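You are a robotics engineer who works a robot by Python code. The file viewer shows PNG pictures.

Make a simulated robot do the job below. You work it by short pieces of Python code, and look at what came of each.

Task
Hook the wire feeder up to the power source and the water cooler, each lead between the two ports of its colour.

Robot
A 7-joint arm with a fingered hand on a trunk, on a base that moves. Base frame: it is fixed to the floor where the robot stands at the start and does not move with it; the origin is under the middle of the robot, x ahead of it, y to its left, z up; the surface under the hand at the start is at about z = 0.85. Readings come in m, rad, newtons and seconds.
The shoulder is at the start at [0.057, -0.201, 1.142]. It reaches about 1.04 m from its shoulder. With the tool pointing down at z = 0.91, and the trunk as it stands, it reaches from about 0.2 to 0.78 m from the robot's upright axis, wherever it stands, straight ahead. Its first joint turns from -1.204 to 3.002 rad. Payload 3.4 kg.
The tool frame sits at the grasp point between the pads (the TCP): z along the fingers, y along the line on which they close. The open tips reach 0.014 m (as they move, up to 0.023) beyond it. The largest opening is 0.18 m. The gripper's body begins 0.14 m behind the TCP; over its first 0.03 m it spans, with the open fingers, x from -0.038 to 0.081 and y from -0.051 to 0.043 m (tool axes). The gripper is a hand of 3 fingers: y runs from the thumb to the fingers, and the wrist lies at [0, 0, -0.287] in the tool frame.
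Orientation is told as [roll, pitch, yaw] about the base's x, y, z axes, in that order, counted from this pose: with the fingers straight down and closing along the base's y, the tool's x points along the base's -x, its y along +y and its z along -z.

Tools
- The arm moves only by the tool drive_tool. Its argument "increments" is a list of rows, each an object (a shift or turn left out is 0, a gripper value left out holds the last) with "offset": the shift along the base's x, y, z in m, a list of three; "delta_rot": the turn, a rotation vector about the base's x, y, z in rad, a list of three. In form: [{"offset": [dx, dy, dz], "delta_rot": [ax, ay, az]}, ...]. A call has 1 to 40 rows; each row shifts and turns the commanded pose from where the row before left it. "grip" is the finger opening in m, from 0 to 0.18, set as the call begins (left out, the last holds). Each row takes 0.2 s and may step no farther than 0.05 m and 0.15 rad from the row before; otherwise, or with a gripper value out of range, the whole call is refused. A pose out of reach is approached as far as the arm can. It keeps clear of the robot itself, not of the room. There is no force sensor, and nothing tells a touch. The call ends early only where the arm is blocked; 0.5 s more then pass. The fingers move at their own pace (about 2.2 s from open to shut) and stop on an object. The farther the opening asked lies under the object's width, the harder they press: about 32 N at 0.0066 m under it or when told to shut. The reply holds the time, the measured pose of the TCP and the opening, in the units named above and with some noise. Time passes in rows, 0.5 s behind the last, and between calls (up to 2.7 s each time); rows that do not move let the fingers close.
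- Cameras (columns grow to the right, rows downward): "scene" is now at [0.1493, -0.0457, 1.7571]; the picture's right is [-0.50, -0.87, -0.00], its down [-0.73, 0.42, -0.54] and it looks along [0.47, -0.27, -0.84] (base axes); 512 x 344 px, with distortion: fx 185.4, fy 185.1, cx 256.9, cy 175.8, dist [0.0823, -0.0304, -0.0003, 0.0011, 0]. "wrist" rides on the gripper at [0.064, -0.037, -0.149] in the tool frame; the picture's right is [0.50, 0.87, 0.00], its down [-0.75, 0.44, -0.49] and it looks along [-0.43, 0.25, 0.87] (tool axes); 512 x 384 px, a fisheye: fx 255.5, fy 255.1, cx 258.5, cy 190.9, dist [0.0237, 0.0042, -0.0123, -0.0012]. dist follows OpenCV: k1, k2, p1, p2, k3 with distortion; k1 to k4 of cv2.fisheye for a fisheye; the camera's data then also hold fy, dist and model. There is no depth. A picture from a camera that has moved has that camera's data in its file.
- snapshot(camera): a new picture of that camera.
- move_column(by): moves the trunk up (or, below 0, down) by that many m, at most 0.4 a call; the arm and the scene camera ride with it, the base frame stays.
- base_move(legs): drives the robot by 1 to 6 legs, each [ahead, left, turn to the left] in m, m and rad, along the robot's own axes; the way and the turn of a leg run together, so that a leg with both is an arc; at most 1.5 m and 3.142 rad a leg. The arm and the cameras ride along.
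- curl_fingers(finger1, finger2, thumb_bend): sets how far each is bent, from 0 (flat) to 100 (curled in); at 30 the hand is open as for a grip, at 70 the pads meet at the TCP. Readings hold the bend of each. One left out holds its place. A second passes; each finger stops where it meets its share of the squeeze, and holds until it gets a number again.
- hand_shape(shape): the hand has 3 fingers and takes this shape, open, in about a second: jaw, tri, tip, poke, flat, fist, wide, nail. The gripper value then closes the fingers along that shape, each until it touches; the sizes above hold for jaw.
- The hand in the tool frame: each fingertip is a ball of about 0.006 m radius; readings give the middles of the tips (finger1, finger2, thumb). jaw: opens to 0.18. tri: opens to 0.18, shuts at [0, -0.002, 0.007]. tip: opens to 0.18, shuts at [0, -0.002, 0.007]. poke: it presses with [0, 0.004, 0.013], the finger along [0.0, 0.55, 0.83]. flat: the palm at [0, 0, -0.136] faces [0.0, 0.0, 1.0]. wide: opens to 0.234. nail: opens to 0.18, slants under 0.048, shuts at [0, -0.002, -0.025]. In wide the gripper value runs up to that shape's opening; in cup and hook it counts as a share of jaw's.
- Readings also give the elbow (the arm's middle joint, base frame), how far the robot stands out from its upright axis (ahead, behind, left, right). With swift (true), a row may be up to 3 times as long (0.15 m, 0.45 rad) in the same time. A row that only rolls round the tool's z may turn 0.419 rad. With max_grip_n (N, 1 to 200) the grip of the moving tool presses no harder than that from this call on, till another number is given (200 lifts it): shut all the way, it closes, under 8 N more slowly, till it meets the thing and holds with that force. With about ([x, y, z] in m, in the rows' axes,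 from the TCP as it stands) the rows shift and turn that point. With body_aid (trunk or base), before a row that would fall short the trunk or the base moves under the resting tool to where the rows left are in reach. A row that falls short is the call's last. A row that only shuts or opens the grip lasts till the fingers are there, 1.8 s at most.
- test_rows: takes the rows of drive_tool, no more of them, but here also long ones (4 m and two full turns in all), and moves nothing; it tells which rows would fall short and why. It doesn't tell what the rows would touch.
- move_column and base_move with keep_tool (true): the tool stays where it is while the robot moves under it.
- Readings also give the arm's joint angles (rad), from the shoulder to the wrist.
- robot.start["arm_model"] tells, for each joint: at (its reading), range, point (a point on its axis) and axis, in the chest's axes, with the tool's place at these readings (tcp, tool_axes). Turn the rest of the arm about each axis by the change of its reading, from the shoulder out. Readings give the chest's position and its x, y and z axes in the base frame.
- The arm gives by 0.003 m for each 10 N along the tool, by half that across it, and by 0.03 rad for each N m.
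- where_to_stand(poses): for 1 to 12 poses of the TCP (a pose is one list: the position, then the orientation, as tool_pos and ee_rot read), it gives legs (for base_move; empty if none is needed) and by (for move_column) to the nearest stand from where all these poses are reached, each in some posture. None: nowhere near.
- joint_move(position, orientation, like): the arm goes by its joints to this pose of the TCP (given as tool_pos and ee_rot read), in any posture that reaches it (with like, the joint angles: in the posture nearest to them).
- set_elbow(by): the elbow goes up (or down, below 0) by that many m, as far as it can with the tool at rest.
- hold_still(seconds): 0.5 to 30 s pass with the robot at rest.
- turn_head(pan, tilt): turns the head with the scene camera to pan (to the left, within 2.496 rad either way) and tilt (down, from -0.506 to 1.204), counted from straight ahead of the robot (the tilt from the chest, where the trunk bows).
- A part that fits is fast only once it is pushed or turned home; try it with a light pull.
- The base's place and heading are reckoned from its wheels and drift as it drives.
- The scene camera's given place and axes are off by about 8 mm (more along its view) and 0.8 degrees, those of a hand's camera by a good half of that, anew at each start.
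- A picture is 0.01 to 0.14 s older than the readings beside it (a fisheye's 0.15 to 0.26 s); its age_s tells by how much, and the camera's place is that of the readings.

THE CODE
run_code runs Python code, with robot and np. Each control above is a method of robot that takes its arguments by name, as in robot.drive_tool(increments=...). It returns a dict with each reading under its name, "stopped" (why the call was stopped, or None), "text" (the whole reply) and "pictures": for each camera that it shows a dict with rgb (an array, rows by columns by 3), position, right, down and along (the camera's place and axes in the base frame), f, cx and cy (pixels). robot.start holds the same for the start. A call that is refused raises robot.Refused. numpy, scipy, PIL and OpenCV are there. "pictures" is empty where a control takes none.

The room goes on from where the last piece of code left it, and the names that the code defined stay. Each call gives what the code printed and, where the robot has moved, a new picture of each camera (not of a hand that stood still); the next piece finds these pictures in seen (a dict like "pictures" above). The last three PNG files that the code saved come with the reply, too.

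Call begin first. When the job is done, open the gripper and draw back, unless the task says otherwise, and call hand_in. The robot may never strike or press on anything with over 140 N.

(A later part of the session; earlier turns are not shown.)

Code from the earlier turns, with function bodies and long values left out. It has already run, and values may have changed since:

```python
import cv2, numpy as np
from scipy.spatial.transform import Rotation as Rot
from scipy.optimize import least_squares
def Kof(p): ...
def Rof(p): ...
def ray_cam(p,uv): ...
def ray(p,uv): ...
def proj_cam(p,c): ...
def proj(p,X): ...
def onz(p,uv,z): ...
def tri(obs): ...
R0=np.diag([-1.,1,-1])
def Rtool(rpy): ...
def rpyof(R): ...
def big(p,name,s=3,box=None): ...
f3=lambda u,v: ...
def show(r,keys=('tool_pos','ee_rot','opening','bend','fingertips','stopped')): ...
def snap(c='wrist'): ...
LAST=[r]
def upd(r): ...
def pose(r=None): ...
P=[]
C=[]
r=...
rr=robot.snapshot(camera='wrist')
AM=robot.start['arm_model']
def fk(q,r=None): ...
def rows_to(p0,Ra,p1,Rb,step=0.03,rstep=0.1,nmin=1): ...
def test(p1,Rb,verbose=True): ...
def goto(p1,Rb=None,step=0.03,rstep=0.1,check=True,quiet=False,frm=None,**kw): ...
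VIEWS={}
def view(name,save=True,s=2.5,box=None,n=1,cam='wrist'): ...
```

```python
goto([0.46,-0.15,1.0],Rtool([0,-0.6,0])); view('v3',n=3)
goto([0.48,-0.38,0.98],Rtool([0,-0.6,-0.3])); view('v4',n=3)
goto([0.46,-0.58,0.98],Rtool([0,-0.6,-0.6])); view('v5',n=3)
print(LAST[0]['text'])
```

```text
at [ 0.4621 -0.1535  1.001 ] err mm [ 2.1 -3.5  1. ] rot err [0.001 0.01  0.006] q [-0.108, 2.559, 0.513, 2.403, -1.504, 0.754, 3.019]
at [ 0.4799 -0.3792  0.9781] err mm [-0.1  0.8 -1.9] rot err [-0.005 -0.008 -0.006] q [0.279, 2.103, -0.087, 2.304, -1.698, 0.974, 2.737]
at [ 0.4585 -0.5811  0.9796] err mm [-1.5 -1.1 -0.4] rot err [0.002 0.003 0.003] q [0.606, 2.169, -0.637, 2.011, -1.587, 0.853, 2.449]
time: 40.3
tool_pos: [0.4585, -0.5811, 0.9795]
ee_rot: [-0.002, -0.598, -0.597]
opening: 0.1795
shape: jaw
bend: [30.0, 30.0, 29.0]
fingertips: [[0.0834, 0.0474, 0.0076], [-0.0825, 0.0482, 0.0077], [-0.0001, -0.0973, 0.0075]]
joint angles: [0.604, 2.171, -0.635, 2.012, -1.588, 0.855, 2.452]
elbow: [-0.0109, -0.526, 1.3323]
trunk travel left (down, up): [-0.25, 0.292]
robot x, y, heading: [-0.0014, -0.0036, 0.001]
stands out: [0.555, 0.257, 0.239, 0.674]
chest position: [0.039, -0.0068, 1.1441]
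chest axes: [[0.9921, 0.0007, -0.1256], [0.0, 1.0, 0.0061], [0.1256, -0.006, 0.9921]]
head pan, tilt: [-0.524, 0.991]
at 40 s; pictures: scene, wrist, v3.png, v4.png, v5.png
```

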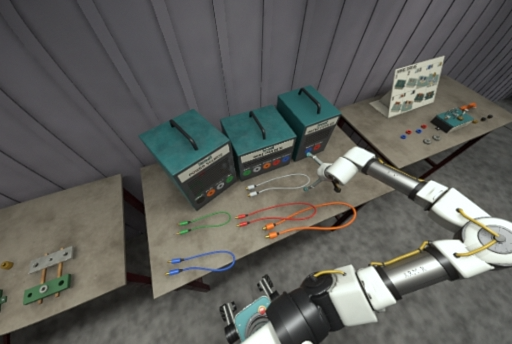

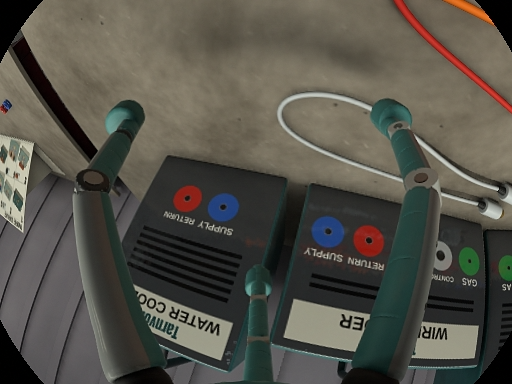

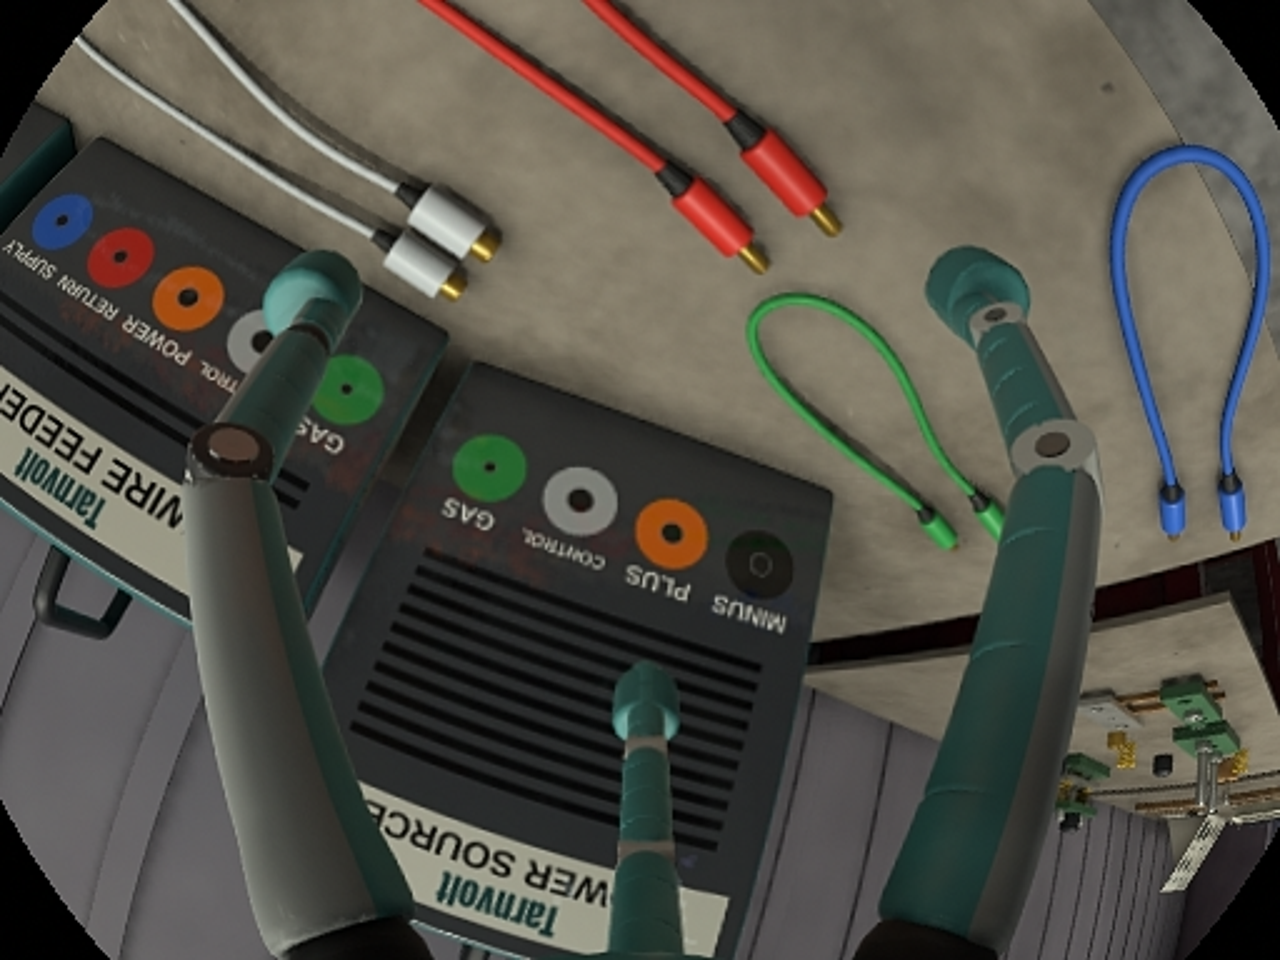

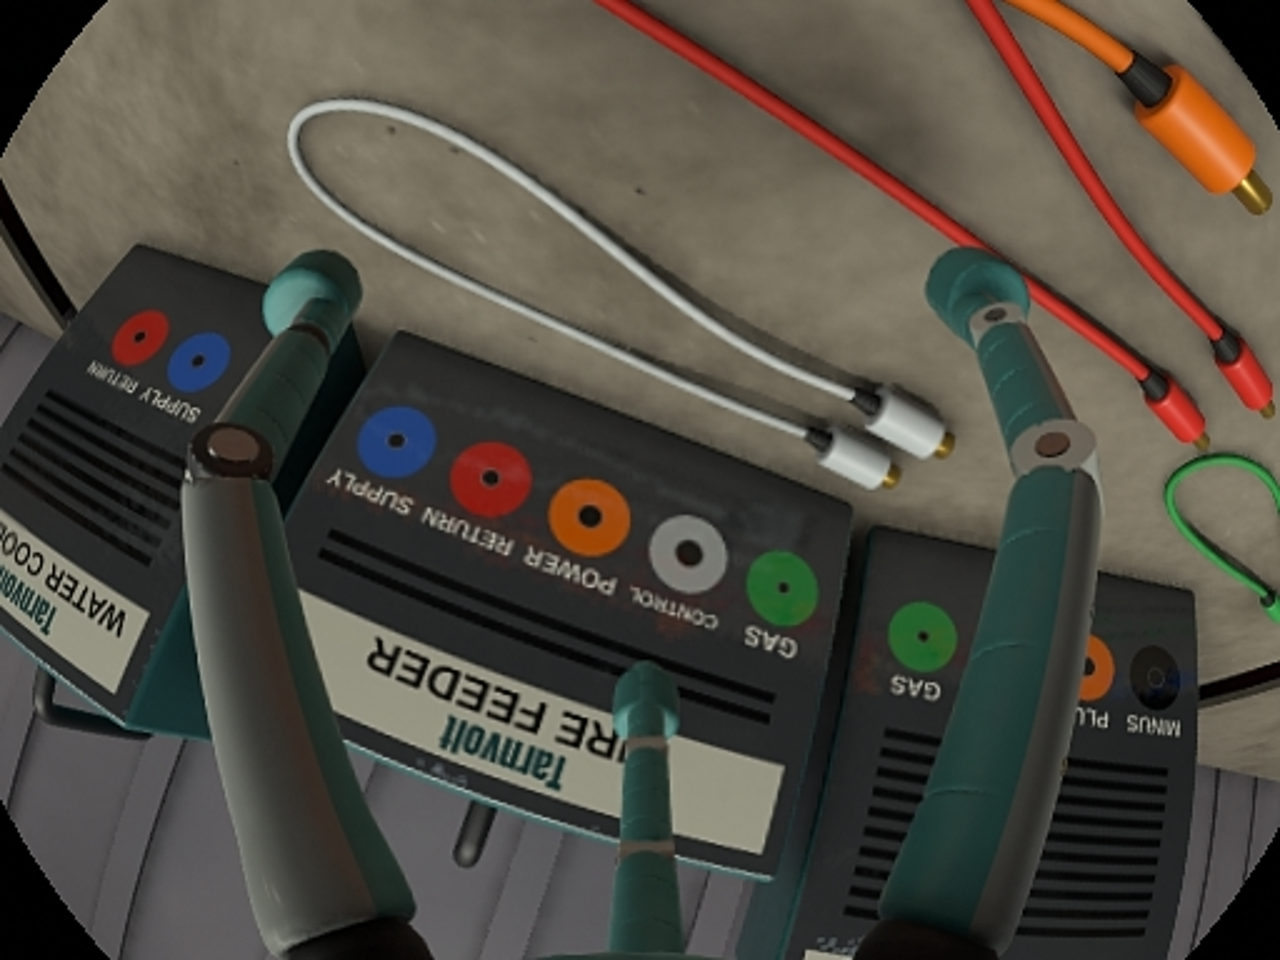

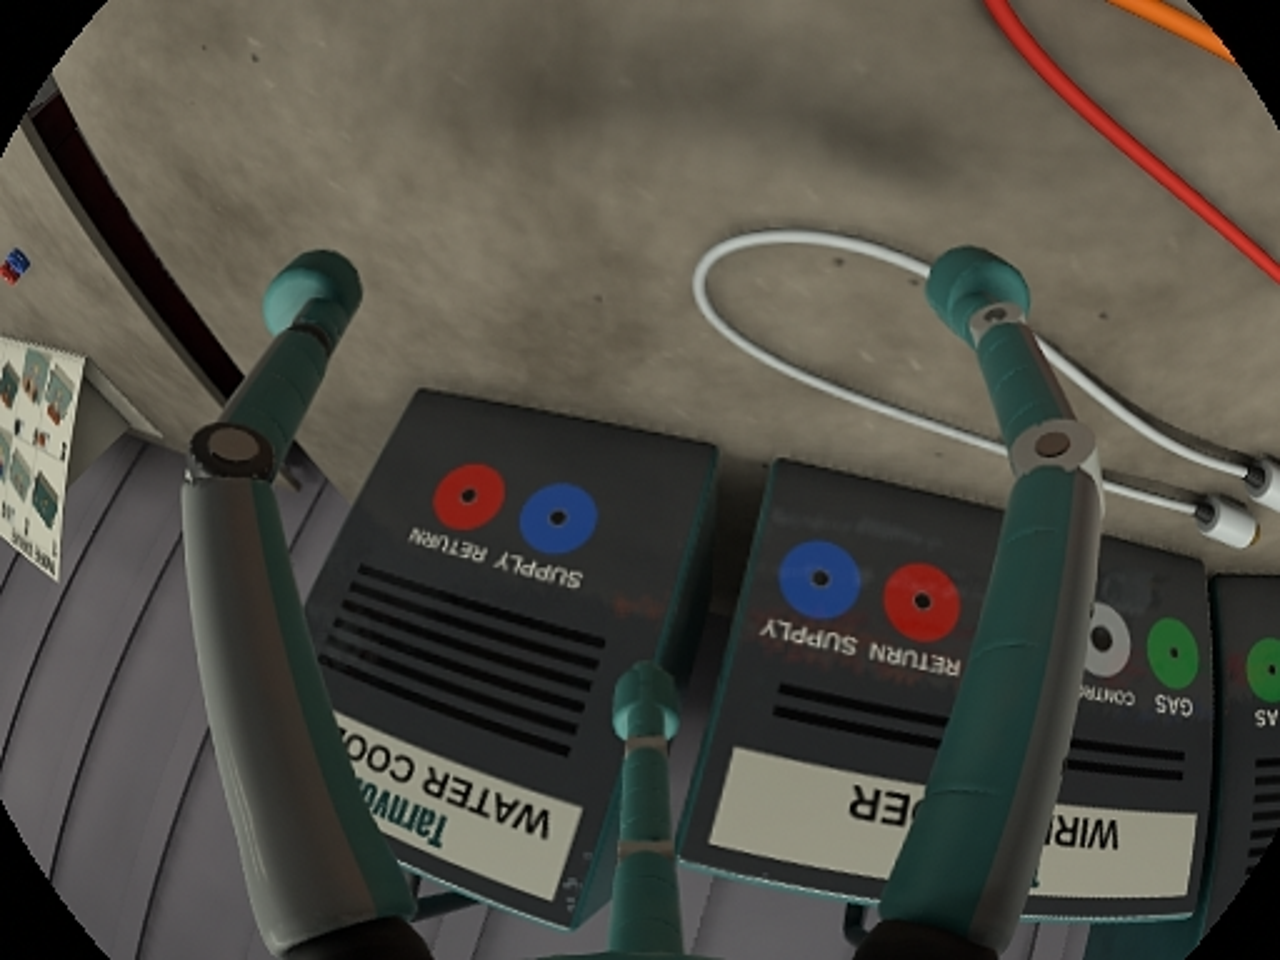

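```python
from scipy.ndimage import map_coordinates, gaussian_filter, gaussian_filter1d
f25=lambda u,v:((u+.5)/2.5-.5,(v+.5)/2.5-.5)
obs0={'v3':{'ps_green':(489,467),'ps_white':(580,500),'ps_orange':(672,533),'wf_green':(346,389),'wf_orange':(188,297),'wf_red':(121,257),'wf_blue':(62,219)},
'v4':{'ps_green':(923,636),'wf_green':(783,586),'wf_white':(689,553),'wf_orange':(590,516),'wf_red':(490,477),'wf_blue':(396,440),'wc_blue':(198,361),'wc_red':(139,336)},
'v5':{'wf_green':(1173,652),'wf_red':(922,600),'wf_blue':(820,578),'wc_blue':(557,517),'wc_red':(468,495)},
'v2':{'ps_green':(493,780),'ps_orange':(704,816),'wf_orange':(127,581),'wf_red':(45,520)},
'v1':{'ps_green':(543,674),'ps_orange':(703,704),'wf_green':(415,608),'wf_white':(338,565),'wf_blue':(127,428)}}
obs0={v:{k:f25(*uv) for k,uv in o.items()} for v,o in obs0.items()}
obs0['v0']={k:f3(*uv) for k,uv in {'ps_green':(681,688),'ps_white':(757,705),'ps_orange':(831,721),'wf_green':(563,622),'wf_white':(493,581),'wf_orange':(423,538),'wc_blue':(142,357),'wc_red':(95,325)}.items()}
PORT={}
for k in sorted({k for o in obs0.values() for k in o}):
    X,e=tri([(VIEWS[v],o[k]) for v,o in obs0.items() if k in o]); PORT[k]=X; print(k,X,np.array(e).ravel())
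# nominal camera in the tool
for v in VIEWS:
    p=VIEWS[v]; tp,tR=pose(p['r']); print(v,tR.T@(p['position']-tp),Rot.from_matrix(tR.T@Rof(p)).as_rotvec())
```

```text
ps_green [ 0.6815 -0.1824  0.9207] [-0.2 -2.5  3.5 -0.1 -1.4  1.5 -0.6  0.6 -0.8  0.5]
ps_orange [ 0.6477 -0.0692  0.9244] [-0.3 -1.7  0.2  1.3  0.6  0.4 -0.1 -0.1]
ps_white [ 0.6604 -0.1255  0.927 ] [-0.5 -0.5  0.4  0.3]
wc_blue [ 0.6332 -0.6732  0.9232] [-0.1 -1.3  2.9  0.1 -1.7 -0.1]
wc_red [ 0.6273 -0.7308  0.924 ] [-0.  -0.9  2.8  0.2 -1.5 -0.4]
wf_blue [ 0.6537 -0.5237  0.919 ] [ 0.2 -2.   1.5 -0.7  2.  -0.3 -3.1  1.8]
wf_green [ 0.6765 -0.2833  0.9186] [-0.5 -3.3  2.3 -0.4  2.4 -0.6 -1.9  1.5 -1.4  1.5]
wf_orange [ 0.6601 -0.3997  0.9214] [-0.1 -2.8  3.8 -0.1 -2.8  0.9 -0.7  1. ]
wf_red [ 0.6653 -0.4652  0.9166] [ 0.6 -2.1  1.7 -0.5  0.2 -0.3 -2.7  2.5]
wf_white [ 0.6633 -0.342   0.9224] [ 3.3 -0.2 -1.6 -0.  -0.9 -0.1]
v0 [ 0.0633 -0.037  -0.1461] [-0.4664 -0.269   1.0217]
v1 [ 0.0637 -0.0364 -0.1487] [-0.4663 -0.266   1.0251]
v2 [ 0.0623 -0.0371 -0.1476] [-0.4673 -0.2658  1.0231]
v3 [ 0.0655 -0.0367 -0.1478] [-0.4637 -0.2709  1.0235]
v4 [ 0.0655 -0.0375 -0.1477] [-0.4664 -0.2699  1.0205]
v5 [ 0.0654 -0.0364 -0.1483] [-0.4675 -0.2694  1.0216]
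at 40 s; pictures: none, as the robot has not moved
```

```python
def unit(v): v=np.array(v,float); return v/np.linalg.norm(v)
NORM={'ps':unit([-0.975,-0.22,0]),'wf':unit([-0.995,0.1,0]),'wc':unit([-0.995,0.1,0])}
def samp(img,uv):
    uv=np.asarray(uv); sh=uv.shape[:-1]; u=uv.reshape(-1,2)
    return np.stack([map_coordinates(img[...,c].astype(float),[u[:,1],u[:,0]],order=1,mode='nearest') for c in range(3)],-1).reshape(*sh,3)
def plane_hit(p,uv,X0,n):
    d=np.atleast_2d(ray(p,uv)); o=p['position']; t=((X0-o)@n)/(d@n); X=o+d*t[:,None]
    return X[0] if np.ndim(uv)==1 else X
def disc_fit(p,uv0,X0,n,rad=0.024,fixr=False,dbg=False):
    # returns pixel of the disc's true centre, radius, rms, inlier share
    e1=unit(np.cross([0,0,1],n)); e2=np.cross(n,e1)
    c=plane_hit(p,uv0,X0,n); img=p['rgb']
    an=np.linspace(0,2*np.pi,90,endpoint=False); D=np.cos(an)[:,None]*e1+np.sin(an)[:,None]*e2
    r0=rad
    for it in range(3):
        w=0.006 if it==0 else 0.004
        rs=r0+np.linspace(-w,w,49)
        P3=c+D[:,None,:]*rs[None,:,None]
        I=samp(img,proj(p,P3.reshape(-1,3)).reshape(90,49,2))
        L=I@np.array([.299,.587,.114])
        ins=np.median(I[:,:6].reshape(-1,3),0); out=np.median(I[:,-6:].reshape(-1,3),0)
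        dv=ins-out; s=(I-out)@dv/(dv@dv)
        okm=(np.linalg.norm(I[:,:6].mean(1)-ins,axis=1)<0.3*np.linalg.norm(dv))&(np.linalg.norm(I[:,-6:].mean(1)-out,axis=1)<0.3*np.linalg.norm(dv))
        a=s[:,:6].mean(1)[:,None]; b=s[:,-6:].mean(1)[:,None]
        sn=(s-b)/np.where(abs(a-b)>0.05,a-b,1)
        re=rs[0]+(np.clip(sn,0,1).sum(1)-0.5)*(rs[1]-rs[0])
        if okm.sum()<15: return None
        xy=np.c_[np.cos(an),np.sin(an)][okm]*re[okm,None]
        f=lambda x:(np.hypot(xy[:,0]-x[0],xy[:,1]-x[1])-(rad if fixr else x[2]))*1000
        so=least_squares(f,[0,0,r0],loss='cauchy',f_scale=0.3,x_scale=1e-3)
        c=c+so.x[0]*e1+so.x[1]*e2; r0=rad if fixr else so.x[2]
    return proj(p,c),r0,np.median(abs(so.fun)),okm.mean()
OBS={}
for v,o in obs0.items():
    OBS[v]={}
    for k,uv in o.items():
        z=disc_fit(VIEWS[v],np.array(uv),PORT[k],NORM[k[:2]])
        if z is None: print(v,k,'fail'); continue
        print(v,k,np.round(z[0]-uv,2),round(z[1]*1000,2),round(z[2],2),round(z[3],2))
        if z[3]>0.7: OBS[v][k]=z[0]
def corr(p,x,src='cam'):
    q=dict(p)
    if src=='cam': o,R=np.array(p['position']),Rof(p)
    else:
        tp,tR=pose(p['r']); o=tp+tR@np.array([0.064,-0.037,-0.149]); R=tR@Rot.from_rotvec([-0.4663,-0.268,1.0227]).as_matrix()
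    q['position']=o+R@x[:3]; R2=R@Rot.from_rotvec(x[3:6]).as_matrix()
    q['right'],q['down'],q['along']=R2.T
    return q
keys=sorted(PORT)
for src in ['cam','tool']:
    def res(x):
        out=[]
        for v,o in OBS.items():
            q=corr(VIEWS[v],x[:6],src)
            for k,uv in o.items():
                i=keys.index(k); out.append(proj(q,x[6+3*i:9+3*i])-uv)
        return np.r_[np.ravel(out),x[:3]/0.005*0.2,x[3:6]/0.01*0.2]
    so=least_squares(res,np.r_[np.zeros(6),np.ravel([PORT[k] for k in keys])],x_scale=1e-3)
    print(src,so.x[:6],'rms',np.sqrt(np.mean(so.fun[:-6]**2)))
    for i,k in enumerate(keys): print('  ',k,so.x[6+3*i:9+3*i])
```

```text
v3 ps_green [ 0.1  -0.11] 22.6 0.07 1.0
v3 ps_white [-0.01 -0.02] 22.15 0.09 1.0
v3 ps_orange [-0.19 -0.05] 22.2 0.07 1.0
v3 wf_green [-0.1  -0.17] 23.13 0.12 0.76
v3 wf_orange [-0.13  0.1 ] 22.77 0.04 1.0
v3 wf_red [-0.43 -0.18] 23.48 0.03 1.0
v3 wf_blue [-0.18  0.56] 23.17 0.07 1.0
v4 ps_green [-0.19 -0.03] 22.83 0.08 1.0
v4 wf_green [-0.15  0.63] 22.94 0.07 0.99
v4 wf_white [-0.22  0.07] 22.49 0.09 1.0
v4 wf_orange [-0.22  0.02] 22.67 0.07 1.0
v4 wf_red [0.2  0.31] 23.44 0.05 1.0
v4 wf_blue [-0.    0.22] 23.13 0.05 1.0
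v4 wc_blue [-0.05 -0.04] 22.38 0.09 1.0
v4 wc_red [0.12 0.27] 22.29 0.06 1.0
v5 wf_green [0.08 0.2 ] 23.0 0.08 1.0
v5 wf_red [-0.02  0.42] 23.49 0.06 1.0
v5 wf_blue [-0.07  0.16] 23.18 0.07 1.0
v5 wc_blue [0.22 0.17] 22.56 0.07 1.0
v5 wc_red [0.11 0.19] 22.41 0.09 1.0
v2 ps_green [0.21 0.24] 22.76 0.06 1.0
v2 ps_orange [-0.13 -0.1 ] 22.3 0.07 0.94
v2 wf_orange [-0.16  0.22] 22.87 0.06 1.0
v2 wf_red [0.21 0.07] 23.74 0.08 1.0
v1 ps_green [-0.   -0.25] 22.9 0.14 1.0
v1 ps_orange [-0.03  0.22] 22.42 0.13 0.86
v1 wf_green [0.01 0.4 ] 23.19 0.14 1.0
v1 wf_white [-0.13  0.14] 22.71 0.14 1.0
v1 wf_blue [-0.23  0.11] 23.41 0.09 1.0
v0 ps_green [-0.87 -0.65] 22.89 0.12 0.99
v0 ps_white [-0.84 -0.35] 22.46 0.2 1.0
v0 ps_orange [-0.75 -0.28] 22.56 0.13 0.99
v0 wf_green [-0.49 -0.1 ] 23.31 0.15 0.84
v0 wf_white [-0.65 -0.32] 22.75 0.13 1.0
v0 wf_orange [-0.73 -0.18] 23.02 0.11 1.0
v0 wc_blue [-0.26  0.21] 22.77 0.14 1.0
v0 wc_red [-0.37  0.11] 22.68 0.15 1.0
cam [ 0.0094 -0.0033 -0.0105 -0.0134 -0.0019  0.0004] rms 0.23962072300582585
   ps_green [ 0.6812 -0.1742  0.9233]
   ps_orange [ 0.6516 -0.0565  0.9243]
   ps_white [ 0.6667 -0.1156  0.9229]
   wc_blue [ 0.6291 -0.6673  0.9265]
   wc_red [ 0.624  -0.7263  0.9269]
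   wf_blue [ 0.6425 -0.515   0.9255]
   wf_green [ 0.6705 -0.2761  0.9238]
   wf_orange [ 0.6575 -0.3965  0.924 ]
   wf_red [ 0.6496 -0.4556  0.9249]
   wf_white [ 0.664  -0.3364  0.9239]
tool [ 0.0123  0.0028 -0.0127 -0.012   0.0013 -0.0028] rms 0.21129314952411696
   ps_green [ 0.6821 -0.1678  0.9287]
   ps_orange [ 0.6534 -0.049   0.9284]
   ps_white [ 0.6678 -0.1084  0.9278]
   wc_blue [ 0.6322 -0.663   0.9314]
   wc_red [ 0.6271 -0.7222  0.9319]
   wf_blue [ 0.6465 -0.5104  0.9301]
   wf_green [ 0.6726 -0.2699  0.9287]
   wf_orange [ 0.6587 -0.3905  0.9299]
   wf_red [ 0.6525 -0.4506  0.9299]
   wf_white [ 0.6654 -0.3303  0.9296]
at 40 s; pictures: none, as the robot has not moved
```

```python
d2r=np.pi/180
def RG(head,tilt,phi,roll=0):
    return (Rot.from_euler('z',head*d2r)*Rot.from_euler('x',roll*d2r)*Rot.from_euler('y',-tilt*d2r)*Rot.from_euler('z',phi*d2r)).as_matrix()@R0
goto([0.46,-0.60,1.0],RG(-10,45,30)); view('v6',False,n=3)
goto([0.46,-0.62,0.98],RG(-5,50,90)); view('v7',n=3)
goto([0.48,-0.40,0.98],RG(-5,50,90)); view('v8',n=3)
goto([0.49,-0.17,0.98],RG(10,50,90)); view('v9',n=3)
print(LAST[0]['text'])
```

```text
at [ 0.4628 -0.5999  0.9968] err mm [ 2.8  0.1 -3.2] rot err [-0.001 -0.005  0.   ] q [1.058, 2.175, -1.11, 1.958, -1.299, 0.574, 1.065]
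at [ 0.4585 -0.6201  0.9813] err mm [-1.5 -0.1  1.3] rot err [-0.004  0.     0.   ] q [1.398, 2.14, -1.4, 1.899, -1.251, 0.581, -0.265]
at [ 0.48   -0.3982  0.9798] err mm [ 0.   1.8 -0.2] rot err [-0.002 -0.    -0.002] q [1.244, 1.934, -0.995, 2.421, -1.976, 0.885, 0.848]
would fall short: row 3, 4, 5 (row 3: joint 4 at its end (1 is at the shoulder); short by 0.036 m and 0.035 rad; the last pose is in reach with the trunk moved by -0.15 m; with body_aid the robot looks for a place from which the rows are in reach)
fingertips at the last pose, as now bent (base frame): [[0.479, -0.258, 0.939], [0.45, -0.094, 0.941], [0.557, -0.16, 1.051]]
Traceback (most recent call last):
  File "code10", line 8, in <module>
    goto([0.49,-0.17,0.98],RG(10,50,90)); view('v9',n=3)
    ~~~~^^^^^^^^^^^^^^^^^^^^^^^^^^^^^^^^
  File "code6", line 28, in goto
    if check and not test(p1,Rb): raise RuntimeError('not reachable')
                                  ^^^^^^^^^^^^^^^^^^^^^^^^^^^^^^^^^^^
RuntimeError: not reachable
at 51 s; pictures: scene, wrist, v7.png, v8.png
```

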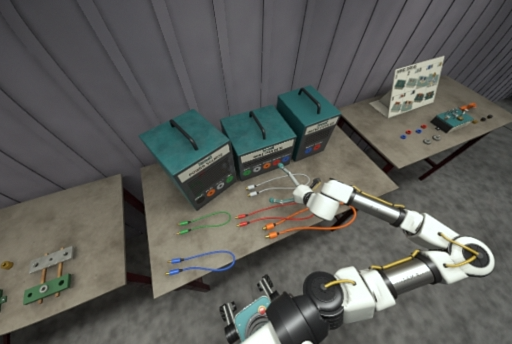

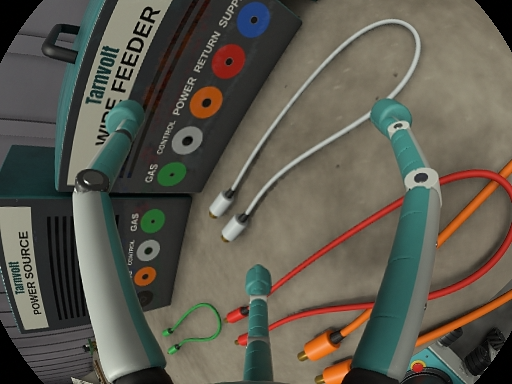

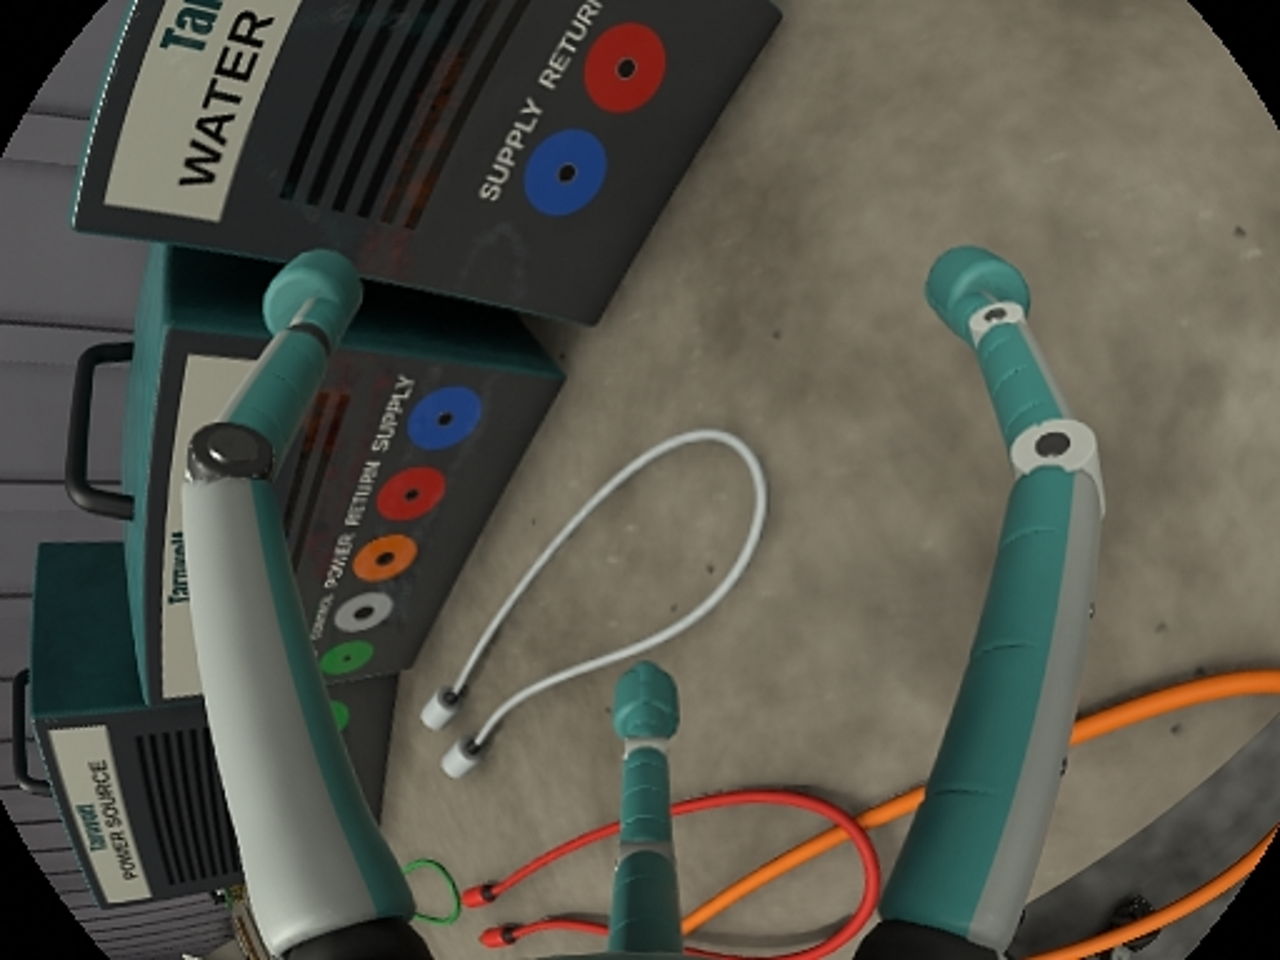

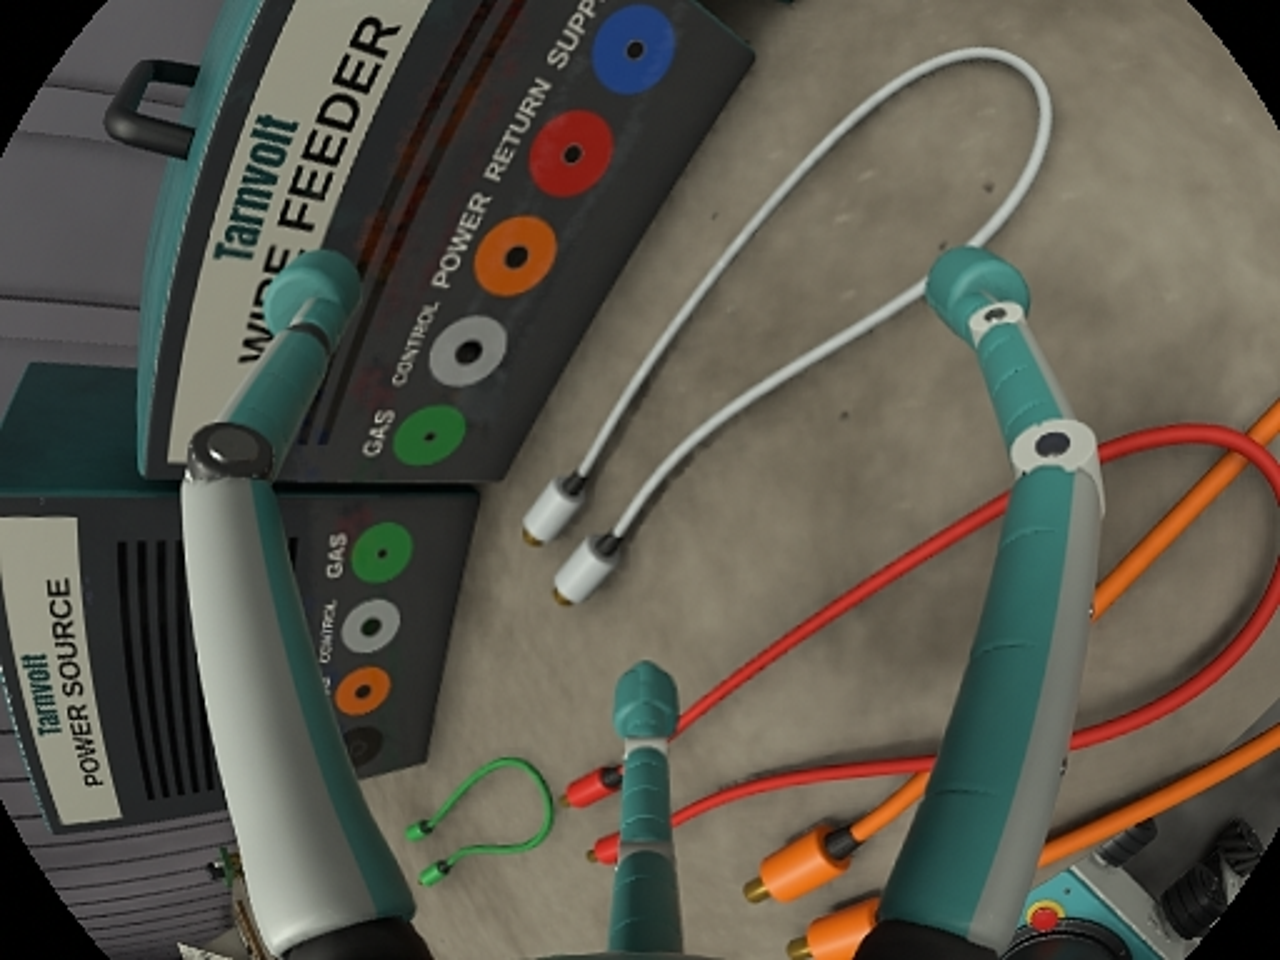

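```python
for i,k in enumerate(keys): PORT[k]=so.x[6+3*i:9+3*i].copy()
XT=so.x[:6].copy()
def find_ports(p,pc,verbose=False,minin=0.7):
    o={}
    for k in keys:
        c=(PORT[k]-pc['position'])@Rof(pc)
        if c[2]<0.05 or unit(pc['position']-PORT[k])@NORM[k[:2]]<0.3: continue
        uv=proj(pc,PORT[k])
        if not(12<uv[0]<500 and 12<uv[1]<372): continue
        z=disc_fit(pc,uv,PORT[k],NORM[k[:2]],rad=0.0228)
        if z is None: continue
        z=disc_fit(pc,z[0],PORT[k],NORM[k[:2]],rad=0.0228)
        if z is None: continue
        if verbose: print('   ',k,np.round(z[0]-uv,2),round(z[1]*1000,2),round(z[2],2),round(z[3],2))
        if z[3]>minin and z[2]<0.3 and abs(z[1]-0.0228)<0.0015: o[k]=z[0]
    return o
for v in ['v6','v7','v8']:
    print(v); OBS[v]=find_ports(VIEWS[v],corr(VIEWS[v],XT,'tool'),True)
for src in ['cam','tool']:
    def res(x):
        out=[]
        for v,o in OBS.items():
            q=corr(VIEWS[v],x[:6],src)
            for k,uv in o.items():
                i=keys.index(k); out.append(proj(q,x[6+3*i:9+3*i])-uv)
        return np.r_[np.ravel(out),x[:3]/0.005*0.2,x[3:6]/0.01*0.2]
    so=least_squares(res,np.r_[np.zeros(6),np.ravel([PORT[k] for k in keys])],x_scale=1e-3)
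    print(src,so.x[:6],'rms',np.sqrt(np.mean(so.fun[:-6]**2)))
    for i,k in enumerate(keys): print('  ',k,so.x[6+3*i:9+3*i])
```

```text
v6
v7
v8
cam [ 0.0094 -0.0033 -0.0105 -0.0134 -0.0019  0.0004] rms 0.23962072370358903
   ps_green [ 0.6812 -0.1742  0.9233]
   ps_orange [ 0.6516 -0.0565  0.9243]
   ps_white [ 0.6667 -0.1156  0.9229]
   wc_blue [ 0.6291 -0.6673  0.9265]
   wc_red [ 0.624  -0.7263  0.9269]
   wf_blue [ 0.6425 -0.515   0.9255]
   wf_green [ 0.6705 -0.2761  0.9238]
   wf_orange [ 0.6575 -0.3965  0.924 ]
   wf_red [ 0.6496 -0.4556  0.9249]
   wf_white [ 0.664  -0.3364  0.9239]
tool [ 0.0123  0.0028 -0.0127 -0.012   0.0013 -0.0028] rms 0.21129314975196234
   ps_green [ 0.6821 -0.1678  0.9287]
   ps_orange [ 0.6534 -0.049   0.9284]
   ps_white [ 0.6678 -0.1084  0.9278]
   wc_blue [ 0.6322 -0.663   0.9314]
   wc_red [ 0.6271 -0.7222  0.9319]
   wf_blue [ 0.6465 -0.5104  0.9301]
   wf_green [ 0.6726 -0.2699  0.9287]
   wf_orange [ 0.6587 -0.3905  0.9299]
   wf_red [ 0.6525 -0.4506  0.9299]
   wf_white [ 0.6654 -0.3303  0.9296]
at 51 s; pictures: none, as the robot has not moved
```

```python
o1={'v7':{'wc_red':(626,68),'wc_blue':(567,173),'wf_blue':(445,418),'wf_red':(412,494),'wf_orange':(385,558),'wf_white':(364,613),'wf_green':(347,658)},
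'v8':{'wf_blue':(635,49),'wf_red':(572,153),'wf_orange':(516,257),'wf_white':(468,351),'wf_green':(430,436),'ps_green':(382,553),'ps_white':(371,626),'ps_orange':(362,691)}}
del OBS['v6']
for v,o in o1.items():
    OBS[v]={}
    for k,uv in o.items():
        uv=np.array(f25(*uv))
        z=disc_fit(VIEWS[v],uv,PORT[k],NORM[k[:2]],rad=0.0228)
        print(v,k,'pred err',proj(corr(VIEWS[v],XT,'tool'),PORT[k])-uv,np.round(z[0]-uv,2),round(z[1]*1000,2),round(z[2],2),round(z[3],2))
        if z[3]>0.7: OBS[v][k]=z[0]
SO={}
for src in ['cam','tool']:
    def res(x):
        out=[]
        for v,o in OBS.items():
            q=corr(VIEWS[v],x[:6],src)
            for k,uv in o.items():
                i=keys.index(k); out.append(proj(q,x[6+3*i:9+3*i])-uv)
        return np.r_[np.ravel(out),x[:3]/0.005*0.2,x[3:6]/0.01*0.2]
    so=least_squares(res,np.r_[np.zeros(6),np.ravel([PORT[k] for k in keys])],x_scale=1e-3); SO[src]=so
    print(src,so.x[:6],'rms',np.sqrt(np.mean(so.fun[:-6]**2)))
    for i,k in enumerate(keys): print('  ',k,so.x[6+3*i:9+3*i])
for v in VIEWS:
    p=VIEWS[v]; tp,tR=pose(p['r']); fp,fR,_,_=fk(p['r']['joint angles'],p['r'])
    print(v,tR.T@(p['position']-tp),Rot.from_matrix(tR.T@Rof(p)).as_rotvec(),'| fk',fR.T@(p['position']-fp),Rot.from_matrix(fR.T@Rof(p)).as_rotvec(),'| tp-fk',tp-fp)
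```

```text
v7 wc_red pred err [-20.0526   1.9022] [-0.13 -0.04] 22.79 0.07 1.0
v7 wc_blue pred err [-19.1139   1.465 ] [-0.45 -0.08] 22.87 0.1 1.0
v7 wf_blue pred err [-14.5801  -0.7289] [-0.14  0.14] 22.85 0.09 1.0
v7 wf_red pred err [-13.2104  -1.4957] [-0.4   0.02] 22.69 0.09 1.0
v7 wf_orange pred err [-11.8809  -1.8242] [-0.2   0.02] 22.78 0.15 1.0
v7 wf_white pred err [-10.8468  -2.6798] [-0.28 -0.33] 22.79 0.09 1.0
v7 wf_green pred err [-9.7184 -3.0653] [-0.18 -0.22] 22.71 0.18 0.83
v8 wf_blue pred err [-19.2536   2.2027] [-0.22  0.26] 22.82 0.07 1.0
v8 wf_red pred err [-17.9392   2.366 ] [-0.09  0.33] 22.77 0.06 1.0
v8 wf_orange pred err [-16.7348   1.6343] [-0.07 -0.22] 22.8 0.06 1.0
v8 wf_white pred err [-15.0518   1.4948] [0.07 0.26] 22.74 0.11 1.0
v8 wf_green pred err [-13.6777   0.2887] [-0.23 -0.04] 22.75 0.12 0.98
v8 ps_green pred err [-11.6331  -0.5998] [-0.1  -0.02] 23.08 0.07 1.0
v8 ps_white pred err [-10.591   -0.9107] [-0.09  0.14] 23.07 0.11 1.0
v8 ps_orange pred err [-9.874 -1.31 ] [ 0.32 -0.03] 23.02 0.1 1.0
cam [ 0.0016 -0.0057 -0.0113 -0.0089 -0.0007  0.0042] rms 0.3052788603184765
   ps_green [ 0.679  -0.1833  0.9234]
   ps_orange [ 0.6508 -0.0661  0.924 ]
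   ps_white [ 0.6647 -0.1249  0.9236]
   wc_blue [ 0.6281 -0.6767  0.9237]
   wc_red [ 0.623  -0.7363  0.9238]
   wf_blue [ 0.6418 -0.5231  0.9236]
   wf_green [ 0.668  -0.2844  0.9239]
   wf_orange [ 0.6554 -0.404   0.9235]
   wf_red [ 0.6485 -0.4634  0.9236]
   wf_white [ 0.661  -0.3446  0.9242]
tool [ 0.0007 -0.0049 -0.0126 -0.007  -0.0012  0.0042] rms 0.35258364837322265
   ps_green [ 0.6789 -0.1842  0.9254]
   ps_orange [ 0.6514 -0.0664  0.9251]
   ps_white [ 0.6654 -0.125   0.9249]
   wc_blue [ 0.6271 -0.6776  0.9262]
   wc_red [ 0.6221 -0.7372  0.9263]
   wf_blue [ 0.6421 -0.5244  0.9257]
   wf_green [ 0.6683 -0.2853  0.9258]
   wf_orange [ 0.6552 -0.4052  0.9258]
   wf_red [ 0.6484 -0.4646  0.9259]
   wf_white [ 0.6608 -0.3458  0.9264]
v0 [ 0.0633 -0.037  -0.1461] [-0.4664 -0.269   1.0217] | fk [ 0.0621 -0.0425 -0.1453] [-0.4676 -0.2645  1.0233] | tp-fk [ 0.0007 -0.0051 -0.0009]
v1 [ 0.0637 -0.0364 -0.1487] [-0.4663 -0.266   1.0251] | fk [ 0.0612 -0.0417 -0.1454] [-0.4695 -0.2641  1.0255] | tp-fk [ 0.0025 -0.0048 -0.0032]
v2 [ 0.0623 -0.0371 -0.1476] [-0.4673 -0.2658  1.0231] | fk [ 0.0616 -0.0407 -0.1458] [-0.4701 -0.2629  1.023 ] | tp-fk [ 0.0004 -0.0031 -0.0017]
v3 [ 0.0655 -0.0367 -0.1478] [-0.4637 -0.2709  1.0235] | fk [ 0.0623 -0.0422 -0.1447] [-0.4678 -0.2672  1.0275] | tp-fk [ 0.0042 -0.0048 -0.0008]
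v4 [ 0.0655 -0.0375 -0.1477] [-0.4664 -0.2699  1.0205] | fk [ 0.0618 -0.041  -0.1435] [-0.4674 -0.2674  1.027 ] | tp-fk [ 0.004  -0.0048 -0.0014]
v5 [ 0.0654 -0.0364 -0.1483] [-0.4675 -0.2694  1.0216] | fk [ 0.0633 -0.0393 -0.142 ] [-0.4647 -0.2652  1.0252] | tp-fk [ 0.0024 -0.0053 -0.0047]
v6 [ 0.0635 -0.036  -0.1495] [-0.466  -0.2696  1.024 ] | fk [ 0.0672 -0.0396 -0.1422] [-0.4684 -0.2668  1.0268] | tp-fk [ 0.0031 -0.0053 -0.0064]
v7 [ 0.0643 -0.0358 -0.1483] [-0.4669 -0.2712  1.0236] | fk [ 0.0687 -0.034  -0.1439] [-0.4676 -0.2726  1.0257] | tp-fk [ 0.0018 -0.0043 -0.0041]
v8 [ 0.0628 -0.0364 -0.1481] [-0.4669 -0.2707  1.0256] | fk [ 0.067  -0.0358 -0.1433] [-0.4676 -0.2741  1.0272] | tp-fk [ 0.003  -0.0039 -0.0032]
at 51 s; pictures: none, as the robot has not moved
```

```python
so=SO['cam']; XC=so.x[:6].copy()
for i,k in enumerate(keys): PORT[k]=so.x[6+3*i:9+3*i].copy()
def CV(v): return corr(VIEWS[v] if isinstance(v,str) else v,XC,'cam')
for m,(a,b) in {'ps':('ps_green','ps_orange'),'wf':('wf_blue','wf_green'),'wc':('wc_red','wc_blue')}.items():
    d=PORT[b]-PORT[a]; NORM[m]=unit([-d[1],d[0],0]); print(m,NORM[m],np.degrees(np.arctan2(-NORM[m][1],-NORM[m][0])),np.linalg.norm(d))
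big(VIEWS['v2'],'a.png',8,(230,0,360,100)); big(VIEWS['v2'],'b.png',8,(250,130,360,230)); big(VIEWS['v2'],'c.png',8,(120,165,230,255))
```

```text
ps [-0.9724 -0.2332  0.    ] 13.483158115339418 0.12057446174324961
wf [-0.994  0.109  0.   ] -6.2565645669114796 0.24013687129578273
wc [-0.9964  0.0849  0.    ] -4.870583892527646 0.05987583046213819
at 51 s; pictures: a.png, b.png, c.png
```

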